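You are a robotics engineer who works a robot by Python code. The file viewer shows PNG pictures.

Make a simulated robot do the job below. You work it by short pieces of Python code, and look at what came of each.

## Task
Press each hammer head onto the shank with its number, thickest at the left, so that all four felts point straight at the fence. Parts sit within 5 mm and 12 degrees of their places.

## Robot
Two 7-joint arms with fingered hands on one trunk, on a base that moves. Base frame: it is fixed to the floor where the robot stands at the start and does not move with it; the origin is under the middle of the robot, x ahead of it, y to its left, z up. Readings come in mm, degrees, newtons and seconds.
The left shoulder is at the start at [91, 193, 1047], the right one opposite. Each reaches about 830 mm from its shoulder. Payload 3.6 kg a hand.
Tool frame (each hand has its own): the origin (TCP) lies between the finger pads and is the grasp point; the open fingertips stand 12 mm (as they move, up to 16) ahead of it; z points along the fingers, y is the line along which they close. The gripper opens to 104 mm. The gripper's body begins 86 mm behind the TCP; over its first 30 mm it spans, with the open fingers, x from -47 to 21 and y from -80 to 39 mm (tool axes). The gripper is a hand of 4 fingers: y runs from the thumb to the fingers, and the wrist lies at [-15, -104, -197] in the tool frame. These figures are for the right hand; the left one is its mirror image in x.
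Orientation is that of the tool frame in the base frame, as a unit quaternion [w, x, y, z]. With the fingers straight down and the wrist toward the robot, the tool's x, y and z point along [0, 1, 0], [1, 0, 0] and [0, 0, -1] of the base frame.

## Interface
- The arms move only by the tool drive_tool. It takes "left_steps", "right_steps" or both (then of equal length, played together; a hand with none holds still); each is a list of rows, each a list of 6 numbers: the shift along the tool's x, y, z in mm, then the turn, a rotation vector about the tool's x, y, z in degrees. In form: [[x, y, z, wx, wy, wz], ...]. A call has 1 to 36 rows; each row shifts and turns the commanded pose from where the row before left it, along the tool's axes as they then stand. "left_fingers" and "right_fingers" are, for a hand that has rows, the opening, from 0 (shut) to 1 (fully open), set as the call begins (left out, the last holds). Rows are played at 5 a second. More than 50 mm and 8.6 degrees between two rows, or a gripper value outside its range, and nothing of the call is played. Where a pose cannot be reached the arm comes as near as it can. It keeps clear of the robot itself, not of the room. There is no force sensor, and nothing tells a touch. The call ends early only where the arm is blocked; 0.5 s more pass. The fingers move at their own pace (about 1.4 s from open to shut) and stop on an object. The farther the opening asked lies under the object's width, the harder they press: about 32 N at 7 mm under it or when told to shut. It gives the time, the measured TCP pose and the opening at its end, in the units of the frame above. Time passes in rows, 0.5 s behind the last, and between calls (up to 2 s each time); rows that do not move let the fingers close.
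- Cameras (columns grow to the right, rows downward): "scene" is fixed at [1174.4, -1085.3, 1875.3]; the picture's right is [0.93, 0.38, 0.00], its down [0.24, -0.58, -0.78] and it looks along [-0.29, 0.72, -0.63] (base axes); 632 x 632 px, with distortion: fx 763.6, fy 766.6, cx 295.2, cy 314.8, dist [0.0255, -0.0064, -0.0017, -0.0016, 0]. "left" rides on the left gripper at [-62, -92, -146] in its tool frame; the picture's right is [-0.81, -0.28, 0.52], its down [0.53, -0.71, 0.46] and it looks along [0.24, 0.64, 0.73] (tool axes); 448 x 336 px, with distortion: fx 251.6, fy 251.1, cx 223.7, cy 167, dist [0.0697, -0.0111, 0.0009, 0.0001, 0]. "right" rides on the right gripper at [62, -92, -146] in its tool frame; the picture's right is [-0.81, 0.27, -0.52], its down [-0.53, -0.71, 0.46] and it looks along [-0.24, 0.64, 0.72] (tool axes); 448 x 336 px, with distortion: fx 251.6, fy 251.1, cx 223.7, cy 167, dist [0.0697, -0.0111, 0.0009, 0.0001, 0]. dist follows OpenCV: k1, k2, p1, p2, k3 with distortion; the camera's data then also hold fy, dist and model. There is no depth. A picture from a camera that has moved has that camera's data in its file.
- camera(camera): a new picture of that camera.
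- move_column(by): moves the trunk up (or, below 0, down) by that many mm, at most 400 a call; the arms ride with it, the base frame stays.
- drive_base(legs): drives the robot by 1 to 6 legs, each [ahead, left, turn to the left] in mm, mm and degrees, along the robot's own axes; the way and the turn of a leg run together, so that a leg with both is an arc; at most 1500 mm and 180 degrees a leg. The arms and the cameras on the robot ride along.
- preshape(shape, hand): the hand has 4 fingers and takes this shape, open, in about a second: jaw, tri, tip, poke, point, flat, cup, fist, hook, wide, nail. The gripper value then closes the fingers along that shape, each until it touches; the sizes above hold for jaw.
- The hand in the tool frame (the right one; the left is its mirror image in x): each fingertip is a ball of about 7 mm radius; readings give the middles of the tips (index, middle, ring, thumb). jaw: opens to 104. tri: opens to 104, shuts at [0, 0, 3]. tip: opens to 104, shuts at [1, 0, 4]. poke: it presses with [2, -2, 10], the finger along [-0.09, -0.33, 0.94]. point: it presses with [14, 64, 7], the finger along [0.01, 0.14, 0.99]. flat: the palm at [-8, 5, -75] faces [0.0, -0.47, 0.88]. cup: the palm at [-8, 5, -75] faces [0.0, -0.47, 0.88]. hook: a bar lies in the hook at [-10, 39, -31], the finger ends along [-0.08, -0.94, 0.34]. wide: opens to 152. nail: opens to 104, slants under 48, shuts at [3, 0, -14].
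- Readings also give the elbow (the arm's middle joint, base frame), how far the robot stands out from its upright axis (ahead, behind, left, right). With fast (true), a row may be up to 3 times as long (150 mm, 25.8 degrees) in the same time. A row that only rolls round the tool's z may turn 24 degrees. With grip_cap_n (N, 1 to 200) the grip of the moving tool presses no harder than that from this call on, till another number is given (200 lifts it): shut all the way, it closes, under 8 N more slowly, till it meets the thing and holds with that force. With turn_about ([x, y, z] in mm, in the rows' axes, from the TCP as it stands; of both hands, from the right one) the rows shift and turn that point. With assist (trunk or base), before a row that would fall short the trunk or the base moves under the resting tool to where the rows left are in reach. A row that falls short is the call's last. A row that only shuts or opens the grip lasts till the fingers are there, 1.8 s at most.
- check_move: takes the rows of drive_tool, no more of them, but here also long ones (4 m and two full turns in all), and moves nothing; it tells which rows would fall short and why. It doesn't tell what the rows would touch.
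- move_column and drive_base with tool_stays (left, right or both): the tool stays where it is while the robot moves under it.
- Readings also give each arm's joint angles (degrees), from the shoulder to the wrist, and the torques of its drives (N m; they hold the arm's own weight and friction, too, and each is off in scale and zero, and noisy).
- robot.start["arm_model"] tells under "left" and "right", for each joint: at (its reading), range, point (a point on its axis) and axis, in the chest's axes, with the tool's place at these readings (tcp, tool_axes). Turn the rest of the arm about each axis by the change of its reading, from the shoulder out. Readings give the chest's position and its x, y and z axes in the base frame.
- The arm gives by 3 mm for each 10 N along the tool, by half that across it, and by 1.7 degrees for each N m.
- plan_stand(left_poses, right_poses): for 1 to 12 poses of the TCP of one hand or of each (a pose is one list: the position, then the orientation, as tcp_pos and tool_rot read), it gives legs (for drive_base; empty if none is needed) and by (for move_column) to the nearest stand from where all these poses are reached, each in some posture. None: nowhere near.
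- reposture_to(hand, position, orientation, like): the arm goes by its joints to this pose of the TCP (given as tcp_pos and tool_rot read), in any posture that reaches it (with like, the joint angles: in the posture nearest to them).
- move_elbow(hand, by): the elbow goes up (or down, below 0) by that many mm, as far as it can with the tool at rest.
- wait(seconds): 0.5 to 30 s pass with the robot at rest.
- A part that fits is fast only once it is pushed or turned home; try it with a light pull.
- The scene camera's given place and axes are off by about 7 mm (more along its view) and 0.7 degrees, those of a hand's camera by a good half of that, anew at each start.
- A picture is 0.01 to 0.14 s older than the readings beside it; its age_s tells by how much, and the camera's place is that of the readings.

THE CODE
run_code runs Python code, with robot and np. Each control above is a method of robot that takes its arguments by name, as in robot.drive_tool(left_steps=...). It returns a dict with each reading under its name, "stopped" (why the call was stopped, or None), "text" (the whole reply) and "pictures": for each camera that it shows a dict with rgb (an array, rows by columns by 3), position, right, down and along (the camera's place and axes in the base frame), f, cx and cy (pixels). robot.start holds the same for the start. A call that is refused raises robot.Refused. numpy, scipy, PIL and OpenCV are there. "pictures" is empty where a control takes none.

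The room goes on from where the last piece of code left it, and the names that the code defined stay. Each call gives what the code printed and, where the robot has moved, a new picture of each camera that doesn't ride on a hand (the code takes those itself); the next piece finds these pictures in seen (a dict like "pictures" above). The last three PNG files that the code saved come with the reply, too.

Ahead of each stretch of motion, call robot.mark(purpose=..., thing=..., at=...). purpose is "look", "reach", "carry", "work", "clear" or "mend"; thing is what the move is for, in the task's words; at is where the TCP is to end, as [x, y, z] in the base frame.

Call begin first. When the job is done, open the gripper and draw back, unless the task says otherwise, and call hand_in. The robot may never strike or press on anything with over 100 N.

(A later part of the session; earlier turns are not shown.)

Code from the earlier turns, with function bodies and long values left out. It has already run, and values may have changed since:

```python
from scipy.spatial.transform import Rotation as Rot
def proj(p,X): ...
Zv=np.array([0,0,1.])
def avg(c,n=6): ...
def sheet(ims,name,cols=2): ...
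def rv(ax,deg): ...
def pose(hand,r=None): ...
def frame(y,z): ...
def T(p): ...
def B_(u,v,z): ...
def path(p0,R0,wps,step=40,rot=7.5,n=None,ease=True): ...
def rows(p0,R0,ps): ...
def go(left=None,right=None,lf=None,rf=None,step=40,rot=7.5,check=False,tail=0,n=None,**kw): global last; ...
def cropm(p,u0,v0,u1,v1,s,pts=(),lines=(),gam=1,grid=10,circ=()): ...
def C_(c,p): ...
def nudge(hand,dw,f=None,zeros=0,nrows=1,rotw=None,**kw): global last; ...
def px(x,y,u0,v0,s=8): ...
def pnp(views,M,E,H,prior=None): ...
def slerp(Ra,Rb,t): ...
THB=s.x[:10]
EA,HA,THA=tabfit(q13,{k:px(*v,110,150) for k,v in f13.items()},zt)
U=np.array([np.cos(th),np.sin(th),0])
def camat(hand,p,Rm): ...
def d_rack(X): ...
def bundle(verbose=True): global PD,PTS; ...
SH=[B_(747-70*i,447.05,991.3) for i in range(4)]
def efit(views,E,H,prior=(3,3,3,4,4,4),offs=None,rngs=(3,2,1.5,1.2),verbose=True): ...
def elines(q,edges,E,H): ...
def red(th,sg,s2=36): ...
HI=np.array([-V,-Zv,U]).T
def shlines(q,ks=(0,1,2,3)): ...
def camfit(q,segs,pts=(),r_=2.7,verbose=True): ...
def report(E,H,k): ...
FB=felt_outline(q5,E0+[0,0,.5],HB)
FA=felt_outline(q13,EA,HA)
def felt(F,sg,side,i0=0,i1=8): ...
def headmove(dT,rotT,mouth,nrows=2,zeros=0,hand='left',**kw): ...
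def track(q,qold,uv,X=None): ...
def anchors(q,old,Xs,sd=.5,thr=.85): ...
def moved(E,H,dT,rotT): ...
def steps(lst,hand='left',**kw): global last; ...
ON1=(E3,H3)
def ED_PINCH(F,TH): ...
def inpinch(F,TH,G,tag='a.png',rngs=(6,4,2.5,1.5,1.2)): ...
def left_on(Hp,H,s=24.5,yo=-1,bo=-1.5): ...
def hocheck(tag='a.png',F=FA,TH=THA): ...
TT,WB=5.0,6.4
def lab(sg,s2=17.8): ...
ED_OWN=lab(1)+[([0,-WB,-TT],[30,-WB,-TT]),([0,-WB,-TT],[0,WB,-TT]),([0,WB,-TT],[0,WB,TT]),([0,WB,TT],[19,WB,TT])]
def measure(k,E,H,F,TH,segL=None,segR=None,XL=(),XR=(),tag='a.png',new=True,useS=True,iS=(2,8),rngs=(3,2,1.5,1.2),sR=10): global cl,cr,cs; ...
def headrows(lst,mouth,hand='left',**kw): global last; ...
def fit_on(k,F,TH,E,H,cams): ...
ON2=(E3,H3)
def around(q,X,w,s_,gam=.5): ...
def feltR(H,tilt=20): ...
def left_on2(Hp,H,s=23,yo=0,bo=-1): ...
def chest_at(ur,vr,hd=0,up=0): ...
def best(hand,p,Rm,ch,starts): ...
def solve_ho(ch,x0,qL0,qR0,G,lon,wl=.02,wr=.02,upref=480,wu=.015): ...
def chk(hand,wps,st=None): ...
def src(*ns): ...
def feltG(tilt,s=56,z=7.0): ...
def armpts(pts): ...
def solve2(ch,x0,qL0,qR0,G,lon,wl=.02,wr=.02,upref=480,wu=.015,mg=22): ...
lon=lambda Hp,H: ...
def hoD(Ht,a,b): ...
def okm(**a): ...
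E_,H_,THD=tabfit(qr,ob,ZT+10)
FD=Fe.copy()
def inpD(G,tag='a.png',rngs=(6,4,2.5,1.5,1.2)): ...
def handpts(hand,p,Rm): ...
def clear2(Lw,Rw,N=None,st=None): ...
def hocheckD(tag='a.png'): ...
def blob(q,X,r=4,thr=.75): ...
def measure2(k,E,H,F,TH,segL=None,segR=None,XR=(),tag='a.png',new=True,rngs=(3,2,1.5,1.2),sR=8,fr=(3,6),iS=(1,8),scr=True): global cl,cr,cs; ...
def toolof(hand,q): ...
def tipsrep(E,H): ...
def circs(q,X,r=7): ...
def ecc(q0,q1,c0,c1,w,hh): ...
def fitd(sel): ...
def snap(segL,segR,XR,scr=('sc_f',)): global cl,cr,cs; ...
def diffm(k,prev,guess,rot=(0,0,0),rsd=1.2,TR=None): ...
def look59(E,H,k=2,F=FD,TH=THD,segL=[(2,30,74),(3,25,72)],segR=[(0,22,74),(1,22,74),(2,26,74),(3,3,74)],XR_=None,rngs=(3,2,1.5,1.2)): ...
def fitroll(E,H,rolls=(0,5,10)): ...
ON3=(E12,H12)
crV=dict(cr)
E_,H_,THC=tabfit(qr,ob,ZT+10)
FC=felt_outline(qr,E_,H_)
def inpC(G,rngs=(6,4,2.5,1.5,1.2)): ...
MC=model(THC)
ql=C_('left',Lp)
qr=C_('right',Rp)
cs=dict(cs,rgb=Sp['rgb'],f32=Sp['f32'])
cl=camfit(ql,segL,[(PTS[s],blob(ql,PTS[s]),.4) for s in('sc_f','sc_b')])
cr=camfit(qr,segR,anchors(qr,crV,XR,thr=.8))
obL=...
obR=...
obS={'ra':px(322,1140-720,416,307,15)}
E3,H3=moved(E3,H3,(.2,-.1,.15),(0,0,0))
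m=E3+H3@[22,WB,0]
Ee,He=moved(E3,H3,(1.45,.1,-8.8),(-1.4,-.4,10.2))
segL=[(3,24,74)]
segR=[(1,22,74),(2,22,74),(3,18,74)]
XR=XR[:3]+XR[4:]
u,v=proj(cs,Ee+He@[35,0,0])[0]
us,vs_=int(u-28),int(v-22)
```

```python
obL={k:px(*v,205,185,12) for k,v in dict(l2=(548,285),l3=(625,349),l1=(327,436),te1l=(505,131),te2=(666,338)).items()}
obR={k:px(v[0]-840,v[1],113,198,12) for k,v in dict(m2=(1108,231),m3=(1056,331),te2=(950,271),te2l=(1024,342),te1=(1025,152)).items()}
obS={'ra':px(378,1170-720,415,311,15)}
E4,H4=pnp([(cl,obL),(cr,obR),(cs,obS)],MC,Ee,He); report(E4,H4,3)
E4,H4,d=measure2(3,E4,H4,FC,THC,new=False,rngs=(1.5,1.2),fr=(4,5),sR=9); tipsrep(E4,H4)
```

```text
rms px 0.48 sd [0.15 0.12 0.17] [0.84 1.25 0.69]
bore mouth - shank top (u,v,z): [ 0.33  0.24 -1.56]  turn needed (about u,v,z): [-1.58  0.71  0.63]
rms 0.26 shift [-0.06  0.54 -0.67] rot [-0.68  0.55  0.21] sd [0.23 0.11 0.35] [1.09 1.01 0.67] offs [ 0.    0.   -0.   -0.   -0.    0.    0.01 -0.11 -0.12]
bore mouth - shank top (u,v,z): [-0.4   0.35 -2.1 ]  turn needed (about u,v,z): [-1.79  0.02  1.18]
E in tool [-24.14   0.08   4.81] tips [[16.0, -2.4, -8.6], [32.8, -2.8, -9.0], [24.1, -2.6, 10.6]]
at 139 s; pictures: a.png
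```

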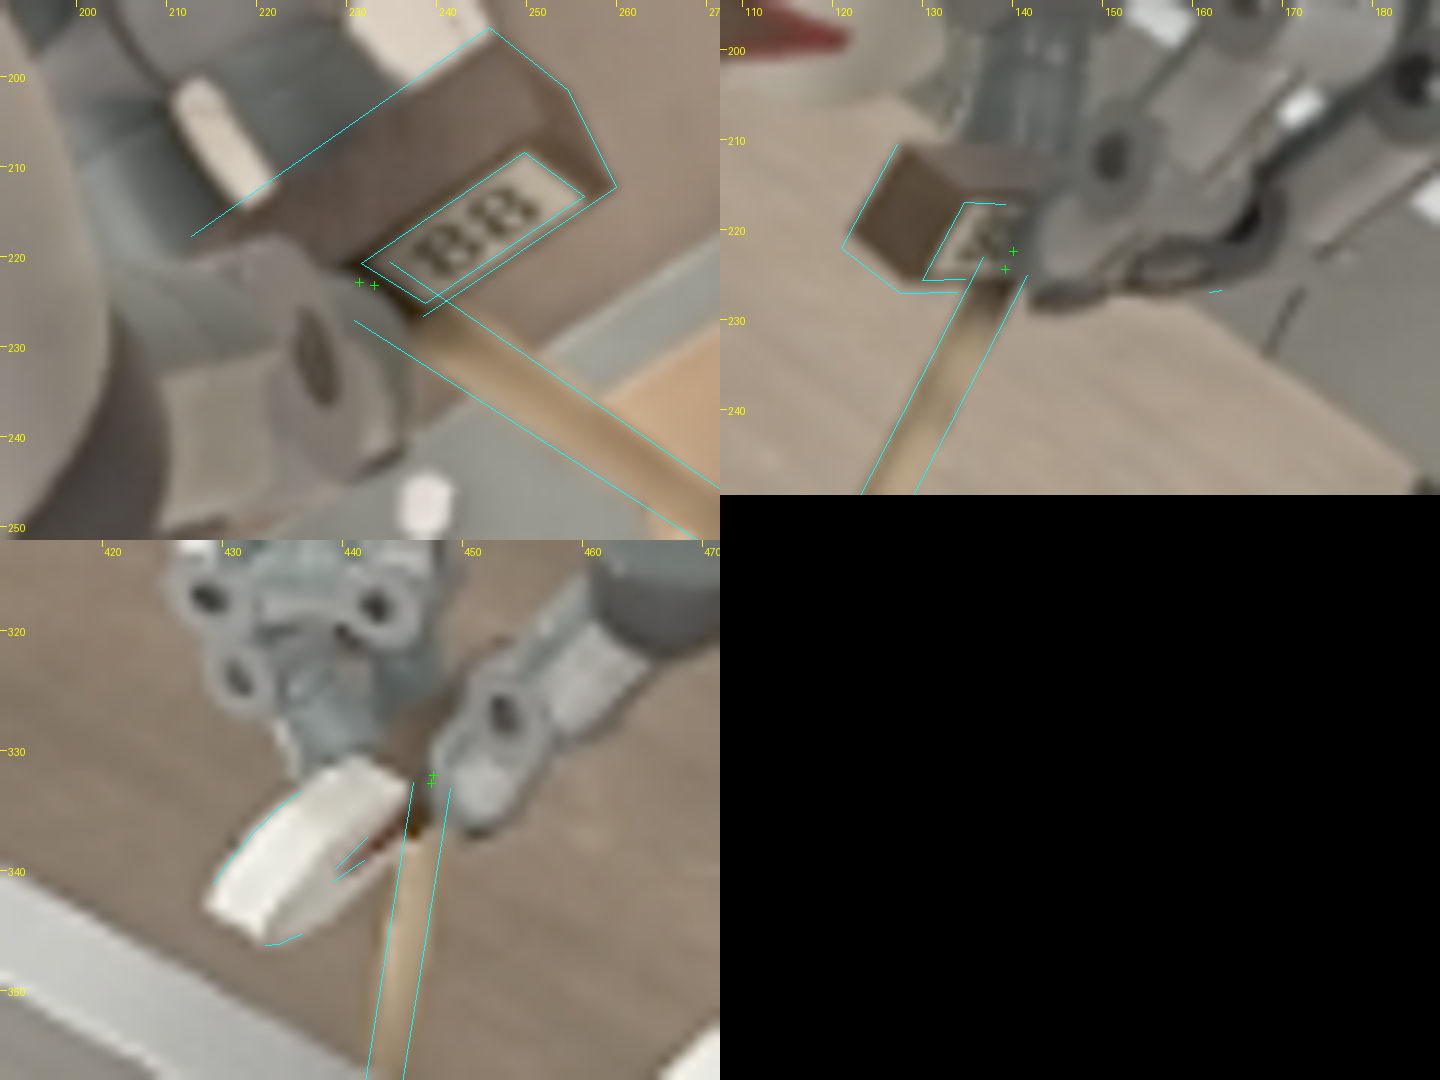

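```python
m=E4+H4@[22,WB,0]; prev=(dict(cl),dict(cr),dict(cs),E4,H4)
headrows([(0,0,-2.2,-.45,0,.15)]*5+[(0,0,-1.5,0,0,0)]*3,m)
segL=[(3,32,74)]; segR=[(1,22,74),(2,22,74),(3,24,74)]
snap(segL,segR,XR,scr=('sc_f',)); E5,H5=diffm(3,prev,(0,0,-6.8),rot=(-1,0,.5)); tipsrep(E5,H5)
```

```text
t 140.7 stopped None [534.65 445.49 992.9 ] moved [-1.03  1.86 -9.  ] gap 3.9 tips [[-7.9, 6.4, 3.4], [10.6, 6.0, 2.9], [24.5, -4.9, -65.3], [1.2, -12.2, 2.4]] tq [9.77, -0.48, 2.24, 0.29, -0.74, -0.8, 0.22]
cam [ 1.41 -0.32  0.1  -0.    0.02 -0.  ] rms 0.19 [[-0.1, 0.2]]
cam [-0.39 -0.24 -0.14  0.02 -0.04  0.01] rms 0.14 [[-0.6, -0.3], [-0.1, 0.2], [-0.1, -0.3], [-0.1, -0.2], [-0.1, 0.0]]
[-1.9  0.9] 0.96 [-2.  1.] 0.94 [-3.2  6.2] 0.97 [-3.2  6.4] 1.0 [-0.4  3. ] 0.97 [-0.1  2. ] 0.9 [-0.7  3.2] 0.99 
shift [ 0.53 -0.14 -6.84 -1.28  1.33 -0.85] rms 0.27
bore mouth - shank top (u,v,z): [ 0.13  0.21 -8.94]  turn needed (about u,v,z): [-0.5  -1.28  2.05]
E in tool [-23.5   -1.53   1.75] tips [[15.5, 0.5, -8.3], [33.9, -1.1, -8.3], [24.9, -0.6, 10.1]]
at 141 s; pictures: scene, a.png
```

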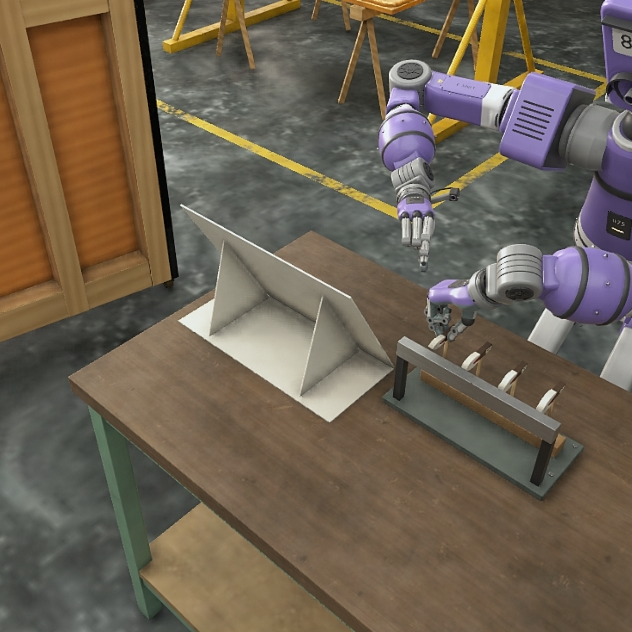

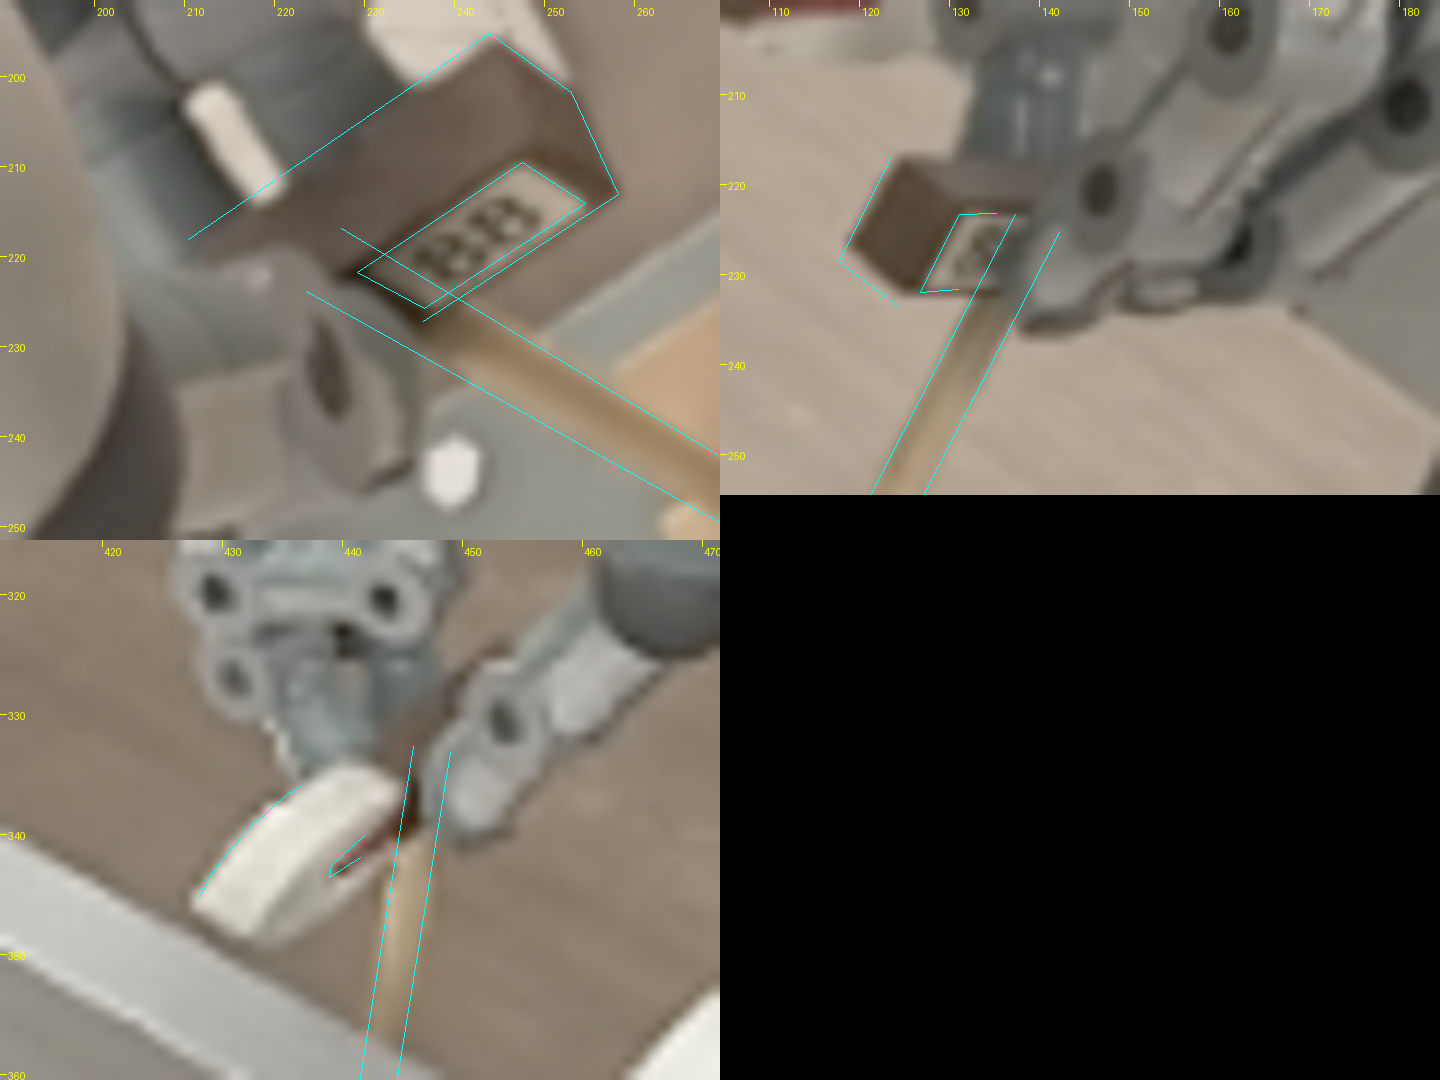

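```python
m=E5+H5@[22,WB,0]; prev=(dict(cl),dict(cr),dict(cs),E5,H5)
headrows([(0,0,4.4,.3,0,.7)]*3,m)
snap(segL,segR,XR,scr=('sc_f',)); E6,H6=diffm(3,prev,(0,0,.3),rot=(-1,0,1.5)); tipsrep(E6,H6)
```

```text
t 141.9 stopped None [535.95 443.74 995.5 ] moved [ 1.31 -1.75  2.6 ] gap 4.1 tips [[-8.0, 7.5, 4.5], [9.3, 7.0, 3.5], [24.5, -4.9, -65.3], [1.2, -12.2, 2.4]] tq [21.05, -0.12, 9.76, 0.63, 0.32, 0.81, 0.18]
cam [ 0.93 -0.41  0.18 -0.01  0.01  0.01] rms 0.26 [[-0.1, 0.3]]
cam [ 1.17  0.4  -0.01  0.    0.02  0.03] rms 0.18 [[0.4, -0.7], [0.2, -0.2], [-0.1, 0.2], [0.1, 0.3], [-0.1, 0.2]]
[2.  1.3] 0.86 [2.  1.4] 0.79 [-1.4  1.3] 0.93 [-1.1  1. ] 0.99 [ 0.7 -0.5] 0.98 [ 0.9 -0.5] 0.95 [ 0.4 -0.3] 0.99 
shift [ 0.19 -0.45 -0.07 -2.79 -1.91  1.96] rms 0.15
bore mouth - shank top (u,v,z): [ 0.32 -0.24 -9.01]  turn needed (about u,v,z): [2.28 0.67 0.11]
E in tool [-23.55  -1.29   6.15] tips [[15.4, -1.9, -9.0], [32.7, -2.8, -8.7], [25.0, -3.0, 10.6]]
at 142 s; pictures: scene, a.png
```

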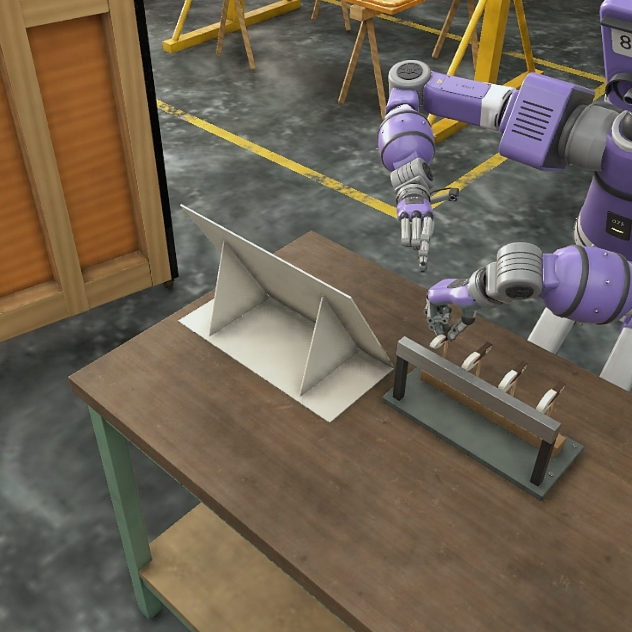

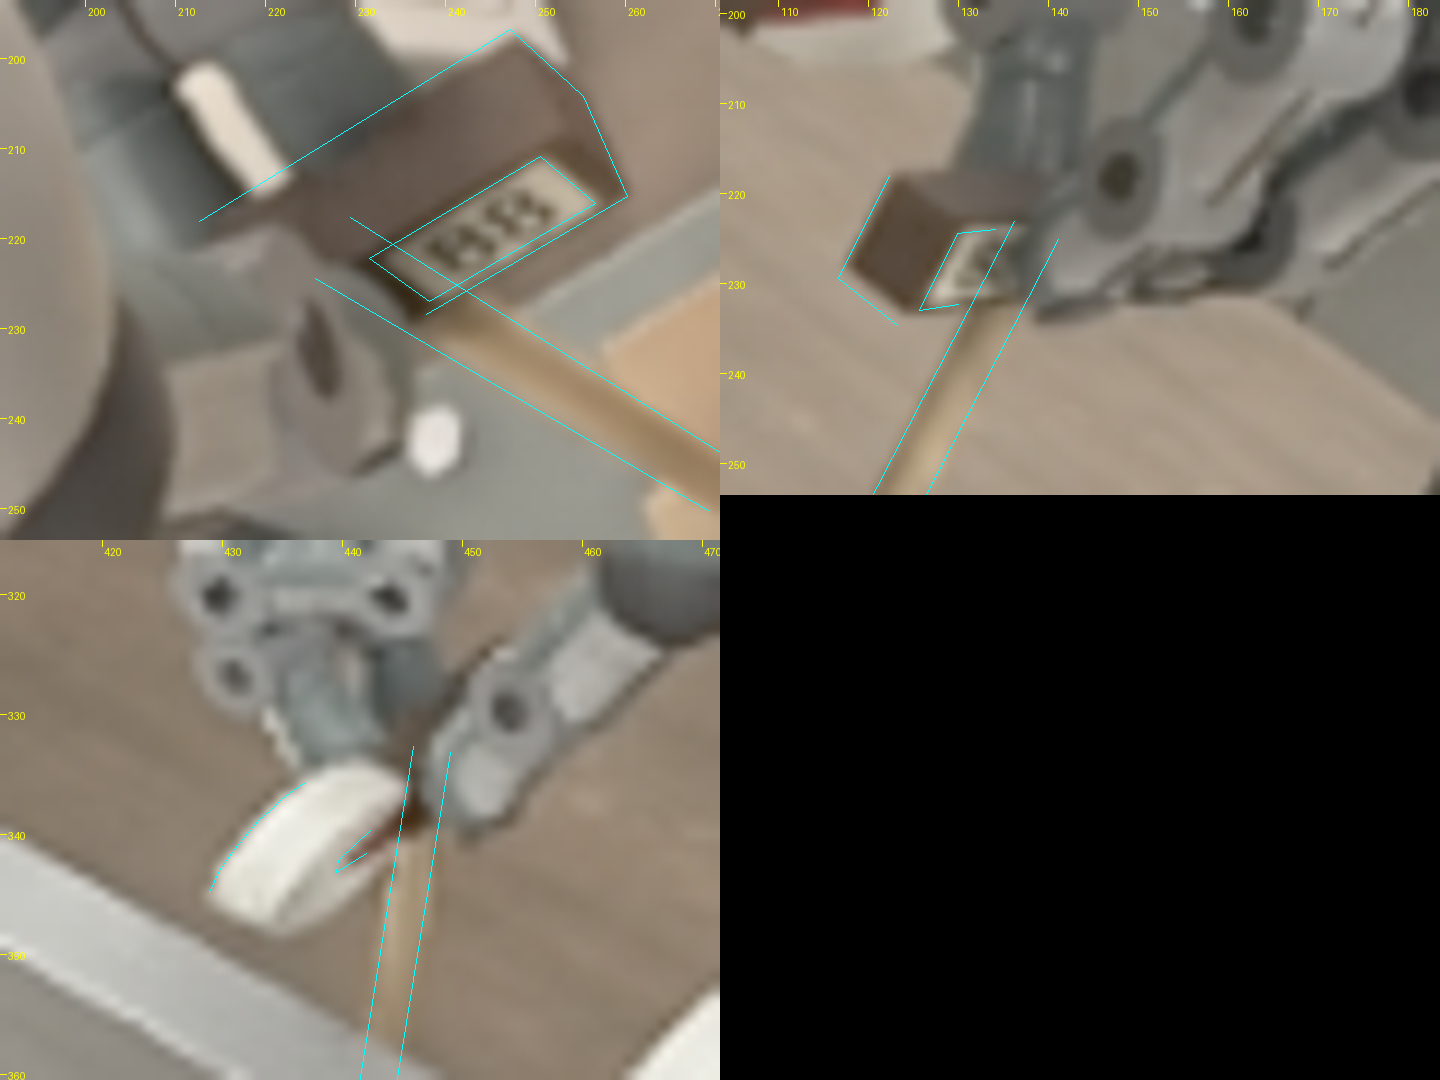

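```python
m=E6+H6@[22,WB,0]
robot.mark(purpose='clear',thing='hammer head 88',at=[float(x) for x in pose('left')[0]+np.array([0,0,55])])
headrows([(-1.0,0,-4.8,.6,-2,0)],m)
nudge('left',[0,0,0],f=0.32,zeros=1)
steps([(0,0,10),(0,0,24),(0,0,22)])
snap([(3,40,74)],segR,XR,scr=('sc_f','sc_b') )
E7,H7=moved(E6,H6,(-.3,.2,0),(2,1,0))
for i in range(2): E7,H7,ims=fit_on(3,FC,THC,E7,H7,[('l',cl),('r',cr),('s',cs)])
sheet(ims,'a.png')
```

```text
t 142.4 stopped None [534.48 444.25 993.4 ] moved [-1.48  0.51 -2.1 ] gap 4.1 tips [[-8.0, 7.5, 4.5], [8.6, 7.0, 3.2], [24.5, -4.9, -65.3], [1.2, -12.2, 2.4]] tq [17.66, -0.65, 6.97, 0.63, -0.07, 0.58, 0.18]
t 144.0 stopped None left [1030.7, -37.0, 993.2] gap 34.6 tips [[-9.7, 23.3, 3.7], [8.4, 23.3, 3.9], [24.6, -7.5, -56.4], [0.3, -25.3, 2.8]] tq [17.26, -1.4, 6.91, 1.05, 0.23, 0.44, 0.27]
t 145.0 stopped None [ 534.34  443.77 1050.4 ] moved [-0.6  -0.12 57.2 ] gap 34.6 tips [[-9.7, 23.3, 3.7], [8.4, 23.3, 3.9], [24.8, -6.5, -55.6], [0.3, -25.3, 2.8]] tq [17.18, -0.95, 6.71, 0.81, 0.22, 0.38, 0.25]
cam [ 0.1   0.39  0.17 -0.    0.01  0.01] rms 0.27 [[-0.1, 0.9], [0.1, -1.0]]
cam [-0.43  0.14  0.1  -0.01 -0.01  0.01] rms 0.16 [[0.2, 0.4], [-0.1, -0.1], [-0.0, 0.1], [-0.1, -0.1], [-0.1, -0.1]]
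rms 0.26 shift [ 0.02  0.09 -0.09] rot [-0.96  0.2  -0.35] sd [0.13 0.1  0.12] [0.43 0.93 0.29] offs [ 0.    0.   -0.   -0.   -0.    0.   -0.11 -0.07 -0.06]
bore mouth - shank top (u,v,z): [-0.53  0.43 -9.14]  turn needed (about u,v,z): [ 0.47 -3.14 -0.45]
rms 0.24 shift [-0.01  0.02 -0.14] rot [-0.93  0.06 -0.18] sd [0.12 0.1  0.12] [0.43 0.94 0.29] offs [ 0.    0.   -0.   -0.   -0.    0.   -0.05 -0.09 -0.1 ]
bore mouth - shank top (u,v,z): [-0.82  0.43 -9.13]  turn needed (about u,v,z): [ 0.67 -4.3  -0.38]
at 145 s; pictures: scene, a.png
```

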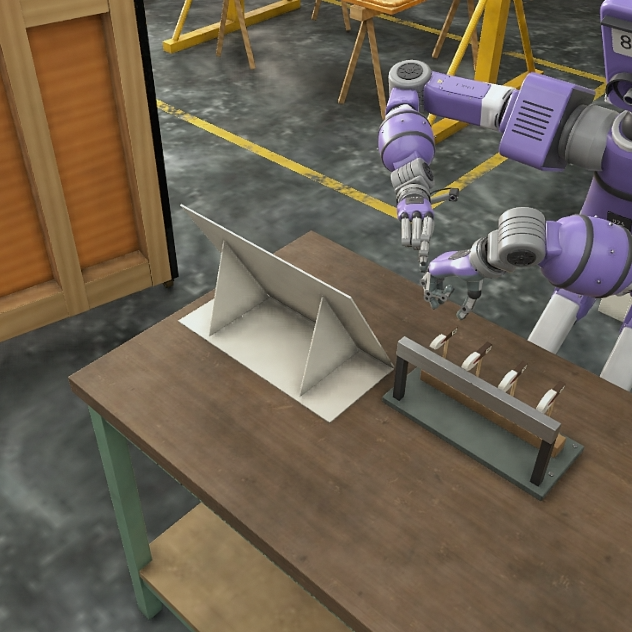

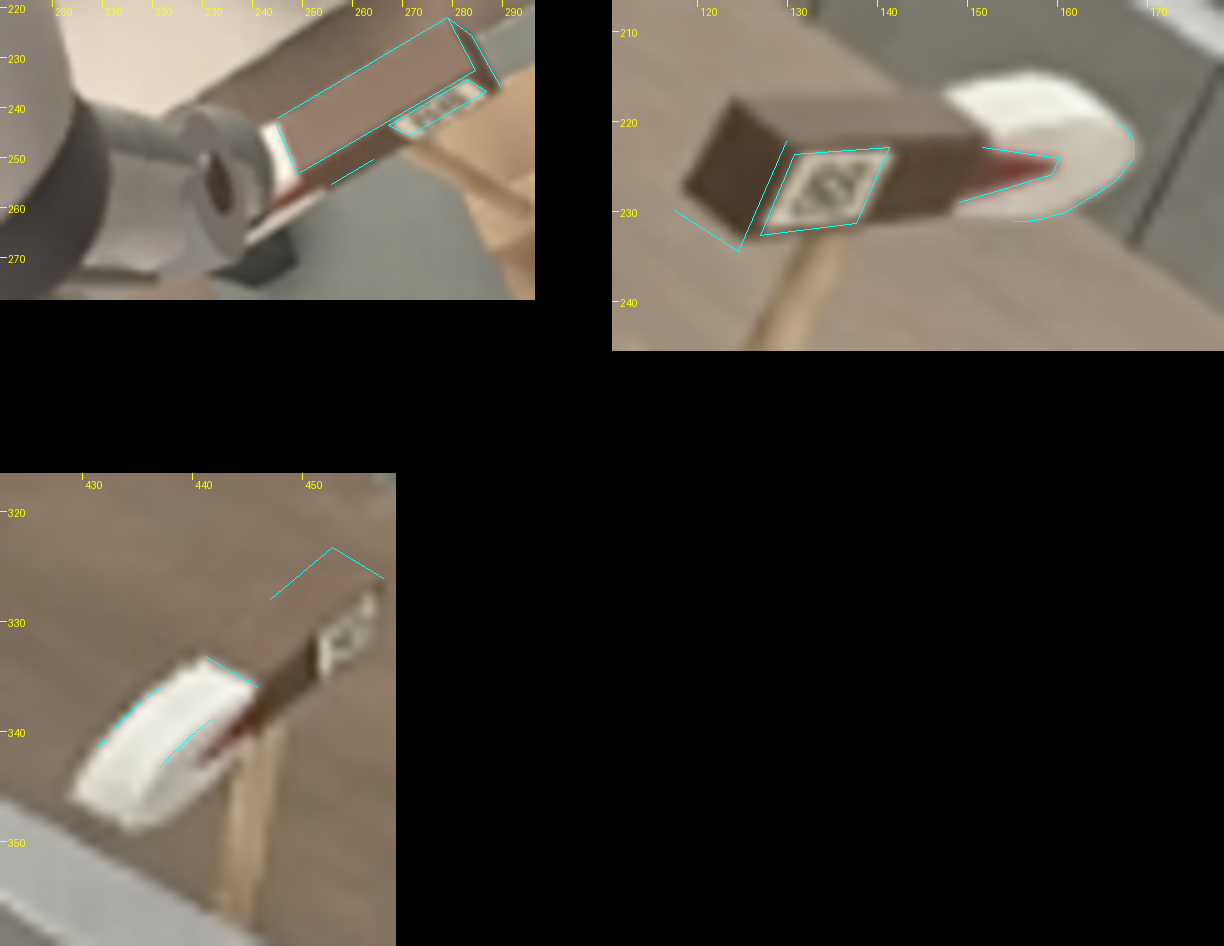

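```python
ON4=(E7,H7); ALL=[(ON1,FB,THB),(ON2,FA,THA),(ON3,FD,THD),(ON4,FC,THC)]
ln=[];ls=[]
for (E,H),F,TH in ALL:
    ln+=elines(cr,lab(-1)+red(TH,-1)+felt(F,-1,1,0,8),E,H); ls+=elines(cs,lab(1)+red(TH,1)+felt(F,-1,-1,0,8),E,H)
sheet([cropm(cr,0,135,180,245,7,lines=ln,gam=.7),cropm(cs,420,315,580,425,7,lines=ls,gam=.7)],'a.png',cols=1)
pL0,RL0=pose('left'); pR0,RR0=pose('right')
for tgt,yaw,tilt in[((800,610,1040),70,25),((790,600,1020),75,35),((800,620,1060),60,15)]:
    Rn=rv(U,-tilt)@rv(Zv,yaw)@frame(-U,-Zv); q=camat('left',B_(*tgt),Rn)
    Lw=[(B_(660,520,1075),slerp(RL0,Rn,.4)),(B_(*tgt),Rn)]
    print(tgt,yaw,tilt,T(q['position']).round(),proj(q,[s-5*Zv for s in SH]).round().tolist(),okm(left_steps=rows(pL0,RL0,path(pL0,RL0,Lw))))
for tgt in[(340,570,1070),(320,590,1050)]:
    print(tgt,okm(right_steps=rows(pR0,RR0,path(pR0,RR0,[(B_(*tgt),RR0)]))),proj(camat('right',B_(*tgt),RR0),[s-5*Zv for s in SH]).round().tolist())
```

```text
(800, 610, 1040) 70 25 [ 772.  768. 1126.] [[244.0, 161.0], [278.0, 123.0], [313.0, 85.0], [349.0, 45.0]] row 9: joint 4 at its end (1 is at the shoulder); short by 21.0 mm and 6.0 degrees; the last pose is in reach 
(790, 600, 1020) 75 35 [ 753.  768. 1079.] [[253.0, 168.0], [292.0, 131.0], [333.0, 92.0], [377.0, 50.0]] row 9: joint 4 at its end (1 is at the shoulder); short by 21.0 mm and 6.0 degrees; the last pose is in reach 
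(800, 620, 1060) 60 15 [ 791.  764. 1171.] [[219.0, 164.0], [246.0, 126.0], [271.0, 89.0], [297.0, 53.0]] row 9: joint 4 at its end (1 is at the shoulder); short by 10.0 mm and 2.0 degrees; the last pose is in reach 
(340, 570, 1070) OK [[37.0, 144.0], [62.0, 161.0], [89.0, 179.0], [119.0, 201.0]]
(320, 590, 1050) OK [[48.0, 133.0], [71.0, 148.0], [97.0, 165.0], [126.0, 183.0]]
at 145 s; pictures: scene, a.png
```

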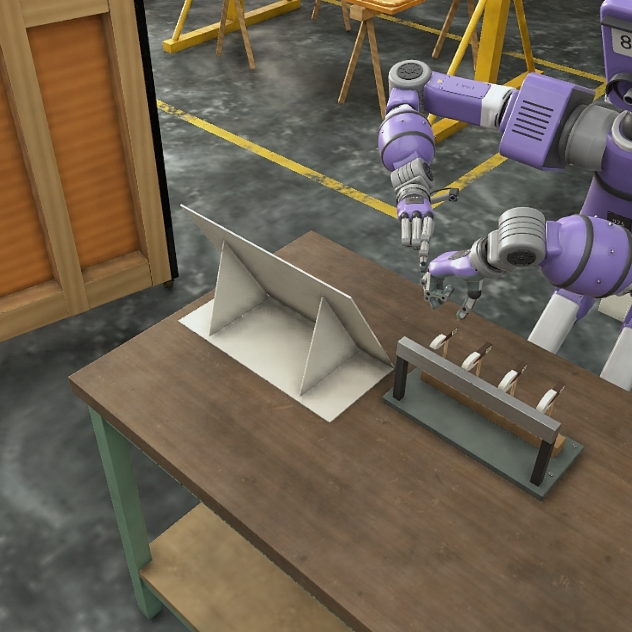

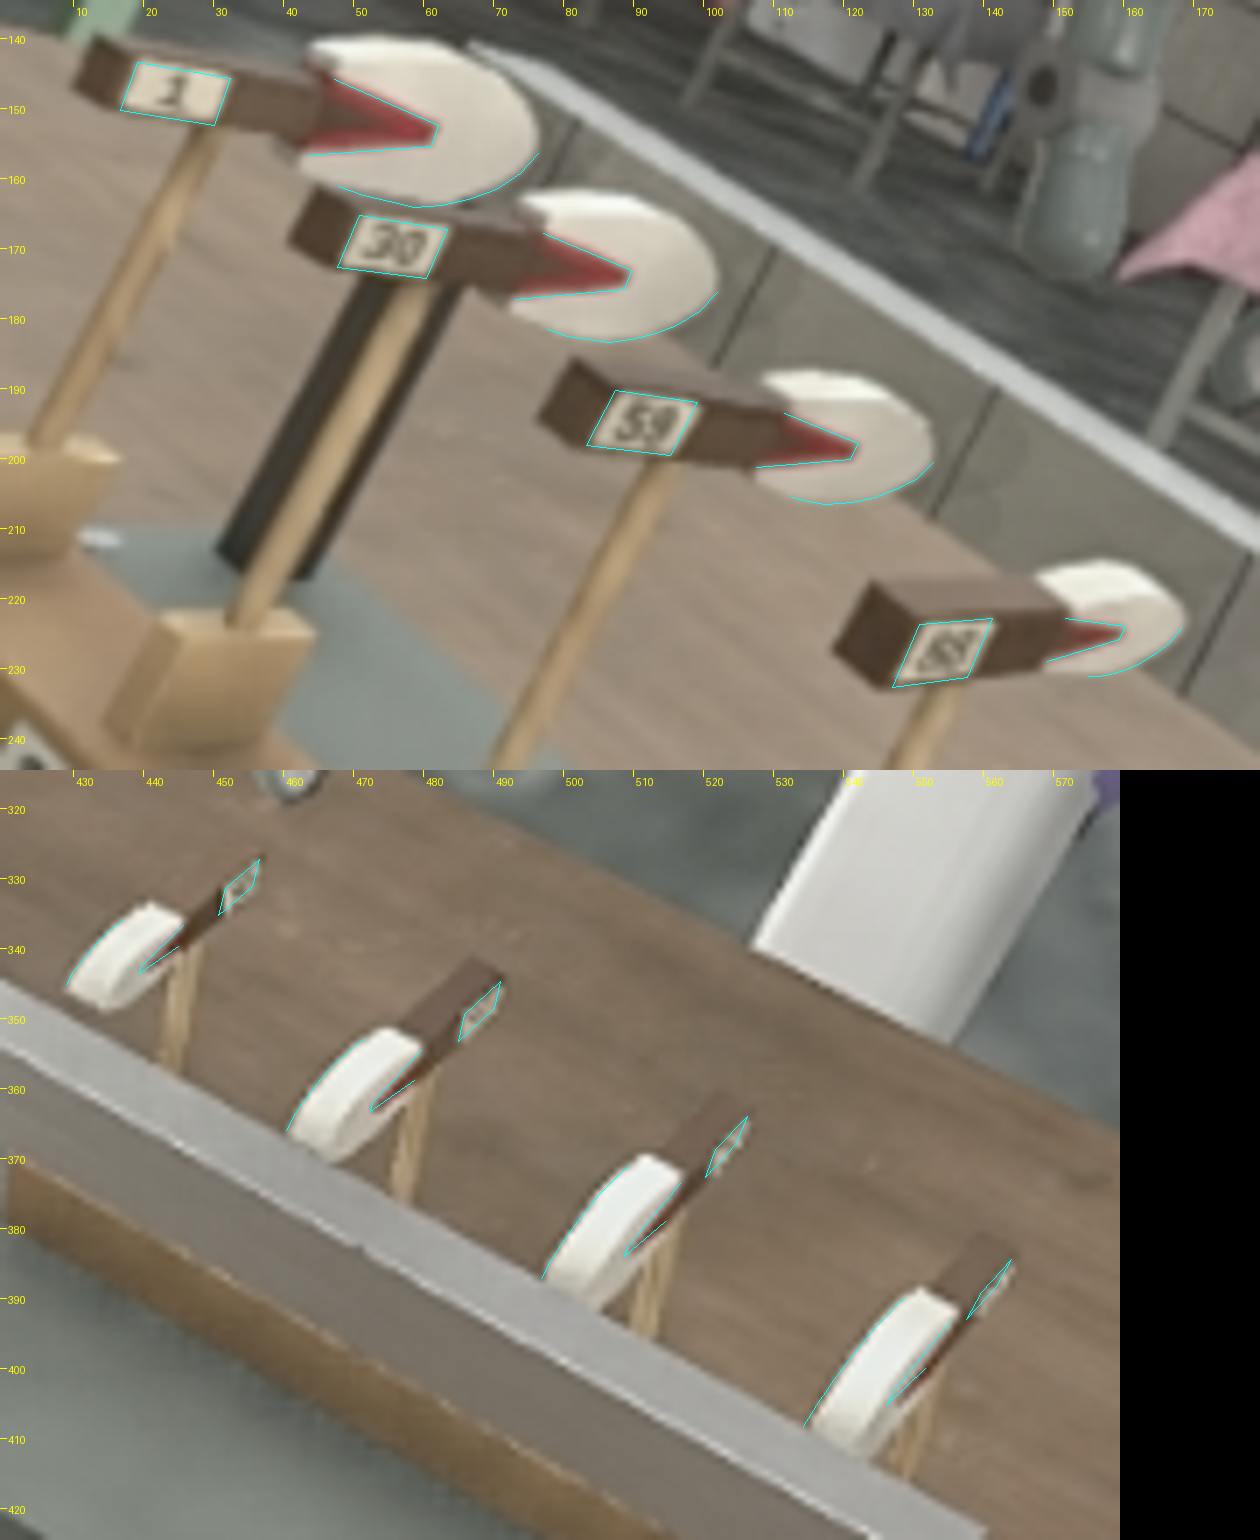

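```python
for tgt,yaw,tilt in[((830,570,1040),55,15),((840,560,1030),60,25),((860,570,1020),60,25),((820,560,1050),45,10),((850,590,1030),45,20)]:
    Rn=rv(U,-tilt)@rv(Zv,yaw)@frame(-U,-Zv); q=camat('left',B_(*tgt),Rn)
    Lw=[(B_(680,500,1072),slerp(RL0,Rn,.3)),(B_(*tgt),Rn)]
    print(tgt,yaw,tilt,T(q['position']).round(),proj(q,[s-5*Zv for s in SH]).round().tolist(),okm(left_steps=rows(pL0,RL0,path(pL0,RL0,Lw))))
```

```text
(830, 570, 1040) 55 15 [ 831.  714. 1151.] [[233.0, 149.0], [259.0, 105.0], [284.0, 64.0], [308.0, 24.0]] OK
(840, 560, 1030) 60 25 [ 831.  721. 1114.] [[258.0, 144.0], [289.0, 99.0], [320.0, 55.0], [349.0, 12.0]] OK
(860, 570, 1020) 60 25 [ 851.  731. 1104.] [[258.0, 126.0], [288.0, 83.0], [318.0, 40.0], [347.0, -2.0]] OK
(820, 560, 1050) 45 10 [ 840.  692. 1173.] [[217.0, 165.0], [237.0, 120.0], [255.0, 80.0], [272.0, 43.0]] OK
(850, 590, 1030) 45 20 [ 870.  742. 1129.] [[218.0, 147.0], [237.0, 106.0], [254.0, 69.0], [269.0, 35.0]] OK
at 145 s; pictures: scene
```

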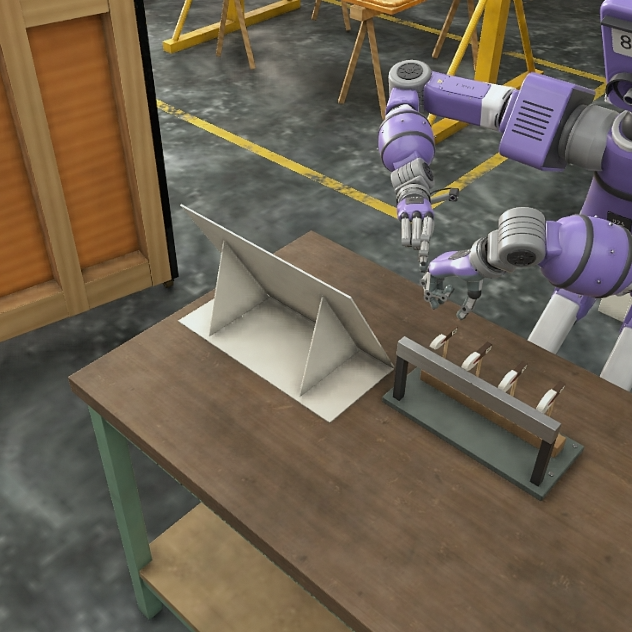

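```python
Rn=rv(U,-25)@rv(Zv,60)@frame(-U,-Zv); pE=B_(828,565,1040)
Lw=[(B_(680,500,1075),slerp(RL0,Rn,.3)),(pE,Rn)]; Rw=[(B_(385,540,1065),RR0),(B_(340,570,1070),RR0)]
ps=path(pL0,RL0,Lw); tp=np.array([[0,36,4],[0,-38,3],[10,36,4]])
print('least gap to rack',min((d_rack(p+tp@Rm.T)-10).min() for p,Rm in ps).round())
c=go(left=Lw,right=Rw,check=True)
if c['text'].startswith('every'):
    robot.mark(purpose='clear',thing='hammer heads',at=[float(x) for x in pE])
    go(left=Lw,right=Rw,lf=0.55,rf=0.55,tail=1)
    Lp=avg('left',6);Rp=avg('right',4);Sp=avg('scene',4); ql=C_('left',Lp); qr=C_('right',Rp); cs=dict(cs,rgb=Sp['rgb'],f32=Sp['f32'])
    sheet([cropm(Lp,220,0,448,230,4,gam=.7),cropm(Rp,0,110,200,310,4,gam=.7)],'a.png')
```

```text
least gap to rack 31.0
12 rows: every row is in reach
left fingertips at the last pose, as now bent (base frame): [[1324.0, -35.0, 1043.0], [1335.0, -49.0, 1048.0], [1377.0, -20.0, 1093.0], [1366.0, -15.0, 1029.0]]
right fingertips at the last pose, as now bent (base frame): [[897.0, 131.0, 1085.0], [872.0, 183.0, 1097.0], [853.0, 186.0, 1098.0], [892.0, 163.0, 1050.0]]
t 148.8 rows 12 stopped None
left [1347.4  -26.6 1039.7] err [-0.27  1.25 -0.3 ] [ 0.4  -0.2  -0.22] gap 55.2 q [93.1, 88.6, -63.1, 142.9, 50.1, -45.4, 36.2] tips [[-8.5, 35.4, 4.4], [8.0, 36.2, 4.1], [24.8, -6.5, -55.6], [-0.1, -36.1, 2.7]]
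right [ 893.7  149.2 1069.6] err [ 0.45 -0.91 -0.4 ] [0. 0. 0.] gap 55.9 q [-1.9, 57.3, 37.3, 128.4, -67.2, 31.4, 145.8] tips [[0.5, 35.6, 4.0], [-8.5, -3.2, -47.0], [-25.3, -6.2, -54.7], [-0.1, -37.3, 2.4]]
at 149 s; pictures: scene, a.png
```

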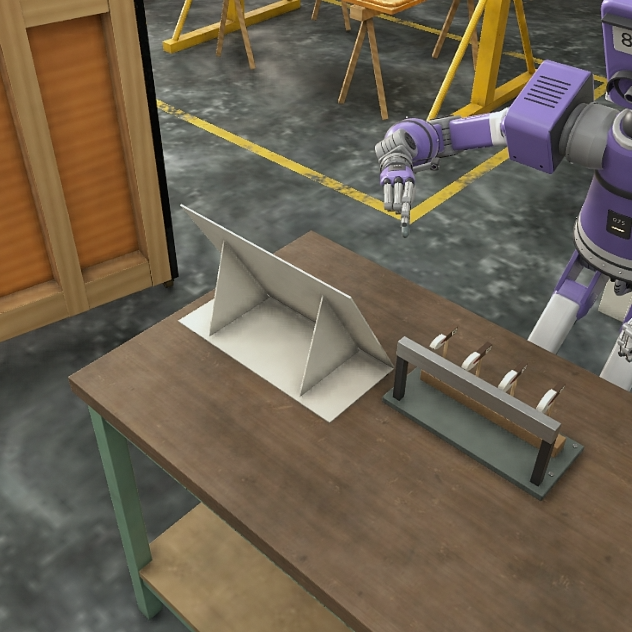

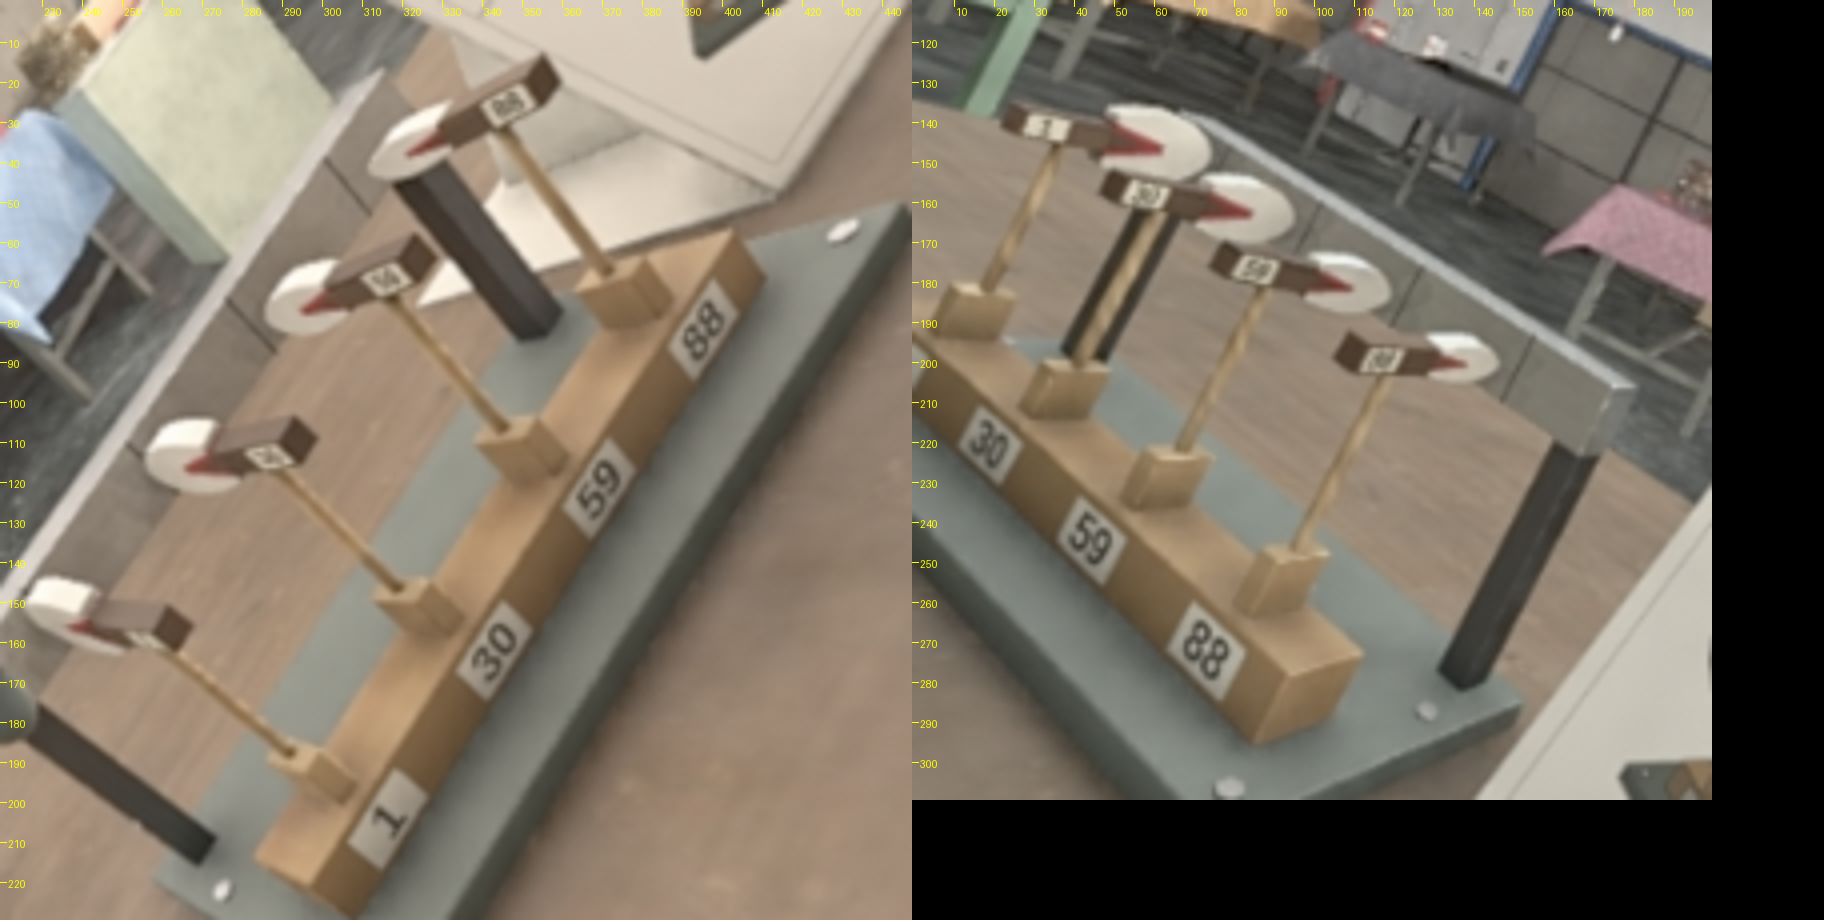

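```python
seg=[(k,20,74) for k in range(4)]
cl=camfit(ql,seg,[(PTS['sc_f'],blob(ql,PTS['sc_f']),.5)]); cr=camfit(qr,seg,[(PTS['sc_f'],blob(qr,PTS['sc_f']),.6)])
ims=[]
for k,((E,H),F,TH) in enumerate(ALL):
    EL=lab(1)+red(TH,1,42)+felt(F,1,1,1,8)+felt(F,-1,-1,3,8)+[([0,-WB,-TT],[0,WB,-TT]),([0,WB,-TT],[0,WB,TT]),([0,-WB,-TT],[25,-WB,-TT]),([36,-TH[8],-TT],[36,-TH[8],TT])]
    ES=lab(-1)+red(TH,-1)+felt(F,-1,1,0,8)+felt(F,-1,-1,0,3)
    EC=felt(F,-1,-1,2,8)+[([36,-TH[8],-TT],[36,-TH[8],TT])]+felt(F,1,-1,3,8)+lab(1)
    vs=[(cl,EL),(cr,ES),(cs,EC)]
    for it in range(2): E,H,of=efit(vs,E,H,prior=(1,1,1,4,4,4),offs=[.6,.6,.5],rngs=(1.8,1.4,1.2),verbose=False)
    report(E,H,k); print('   total turn %.1f'%np.degrees(Rot.from_matrix(HI@H.T).magnitude()))
    u,v=proj(cl,E+H@[32,0,0])[0]; u0,v0=int(u-30),max(0,int(v-22)); ims.append(cropm(cl,u0,v0,u0+60,v0+48,13,lines=elines(cl,EL,E+of[0],H)+shlines(cl,[k]),gam=.7))
sheet(ims,'a.png')
for nme in('st_fr','gus_f','st_top','rk_fr','rk_nl'): print(nme,proj(cs,PTS[nme])[0].round(1))
cropm(cs,160,180,600,510,3,pts=proj(cs,[PTS[n] for n in('st_fr','gus_f','gus_n','st_nr','st_top','rk_nr','rk_fr')]),grid=0).save('b.png')
```

```text
cam [-0.01  0.22 -1.01  0.03  0.06 -0.01] rms 0.11 [[0.0, -0.1]]
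cam [-0.44  0.15  0.26 -0.02 -0.    0.03] rms 0.26 [[-0.5, -0.1]]
bore mouth - shank top (u,v,z): [-1.33 -0.72 -8.15]  turn needed (about u,v,z): [  2.6  -11.05  -0.79]
   total turn 11.4
bore mouth - shank top (u,v,z): [ 0.56 -0.46 -8.69]  turn needed (about u,v,z): [ 0.51 -1.46 -1.73]
   total turn 2.3
bore mouth - shank top (u,v,z): [ 1.   -0.48 -8.48]  turn needed (about u,v,z): [-2.7   0.68  1.6 ]
   total turn 3.2
bore mouth - shank top (u,v,z): [ 1.08 -0.68 -8.6 ]  turn needed (about u,v,z): [ 0.26  2.98 -0.22]
   total turn 3.0
st_fr [329.3 421.8]
gus_f [299.  395.6]
st_top [180.3 205. ]
rk_fr [541.  495.7]
rk_nl [427.4 357.9]
at 149 s; pictures: a.png, b.png
```

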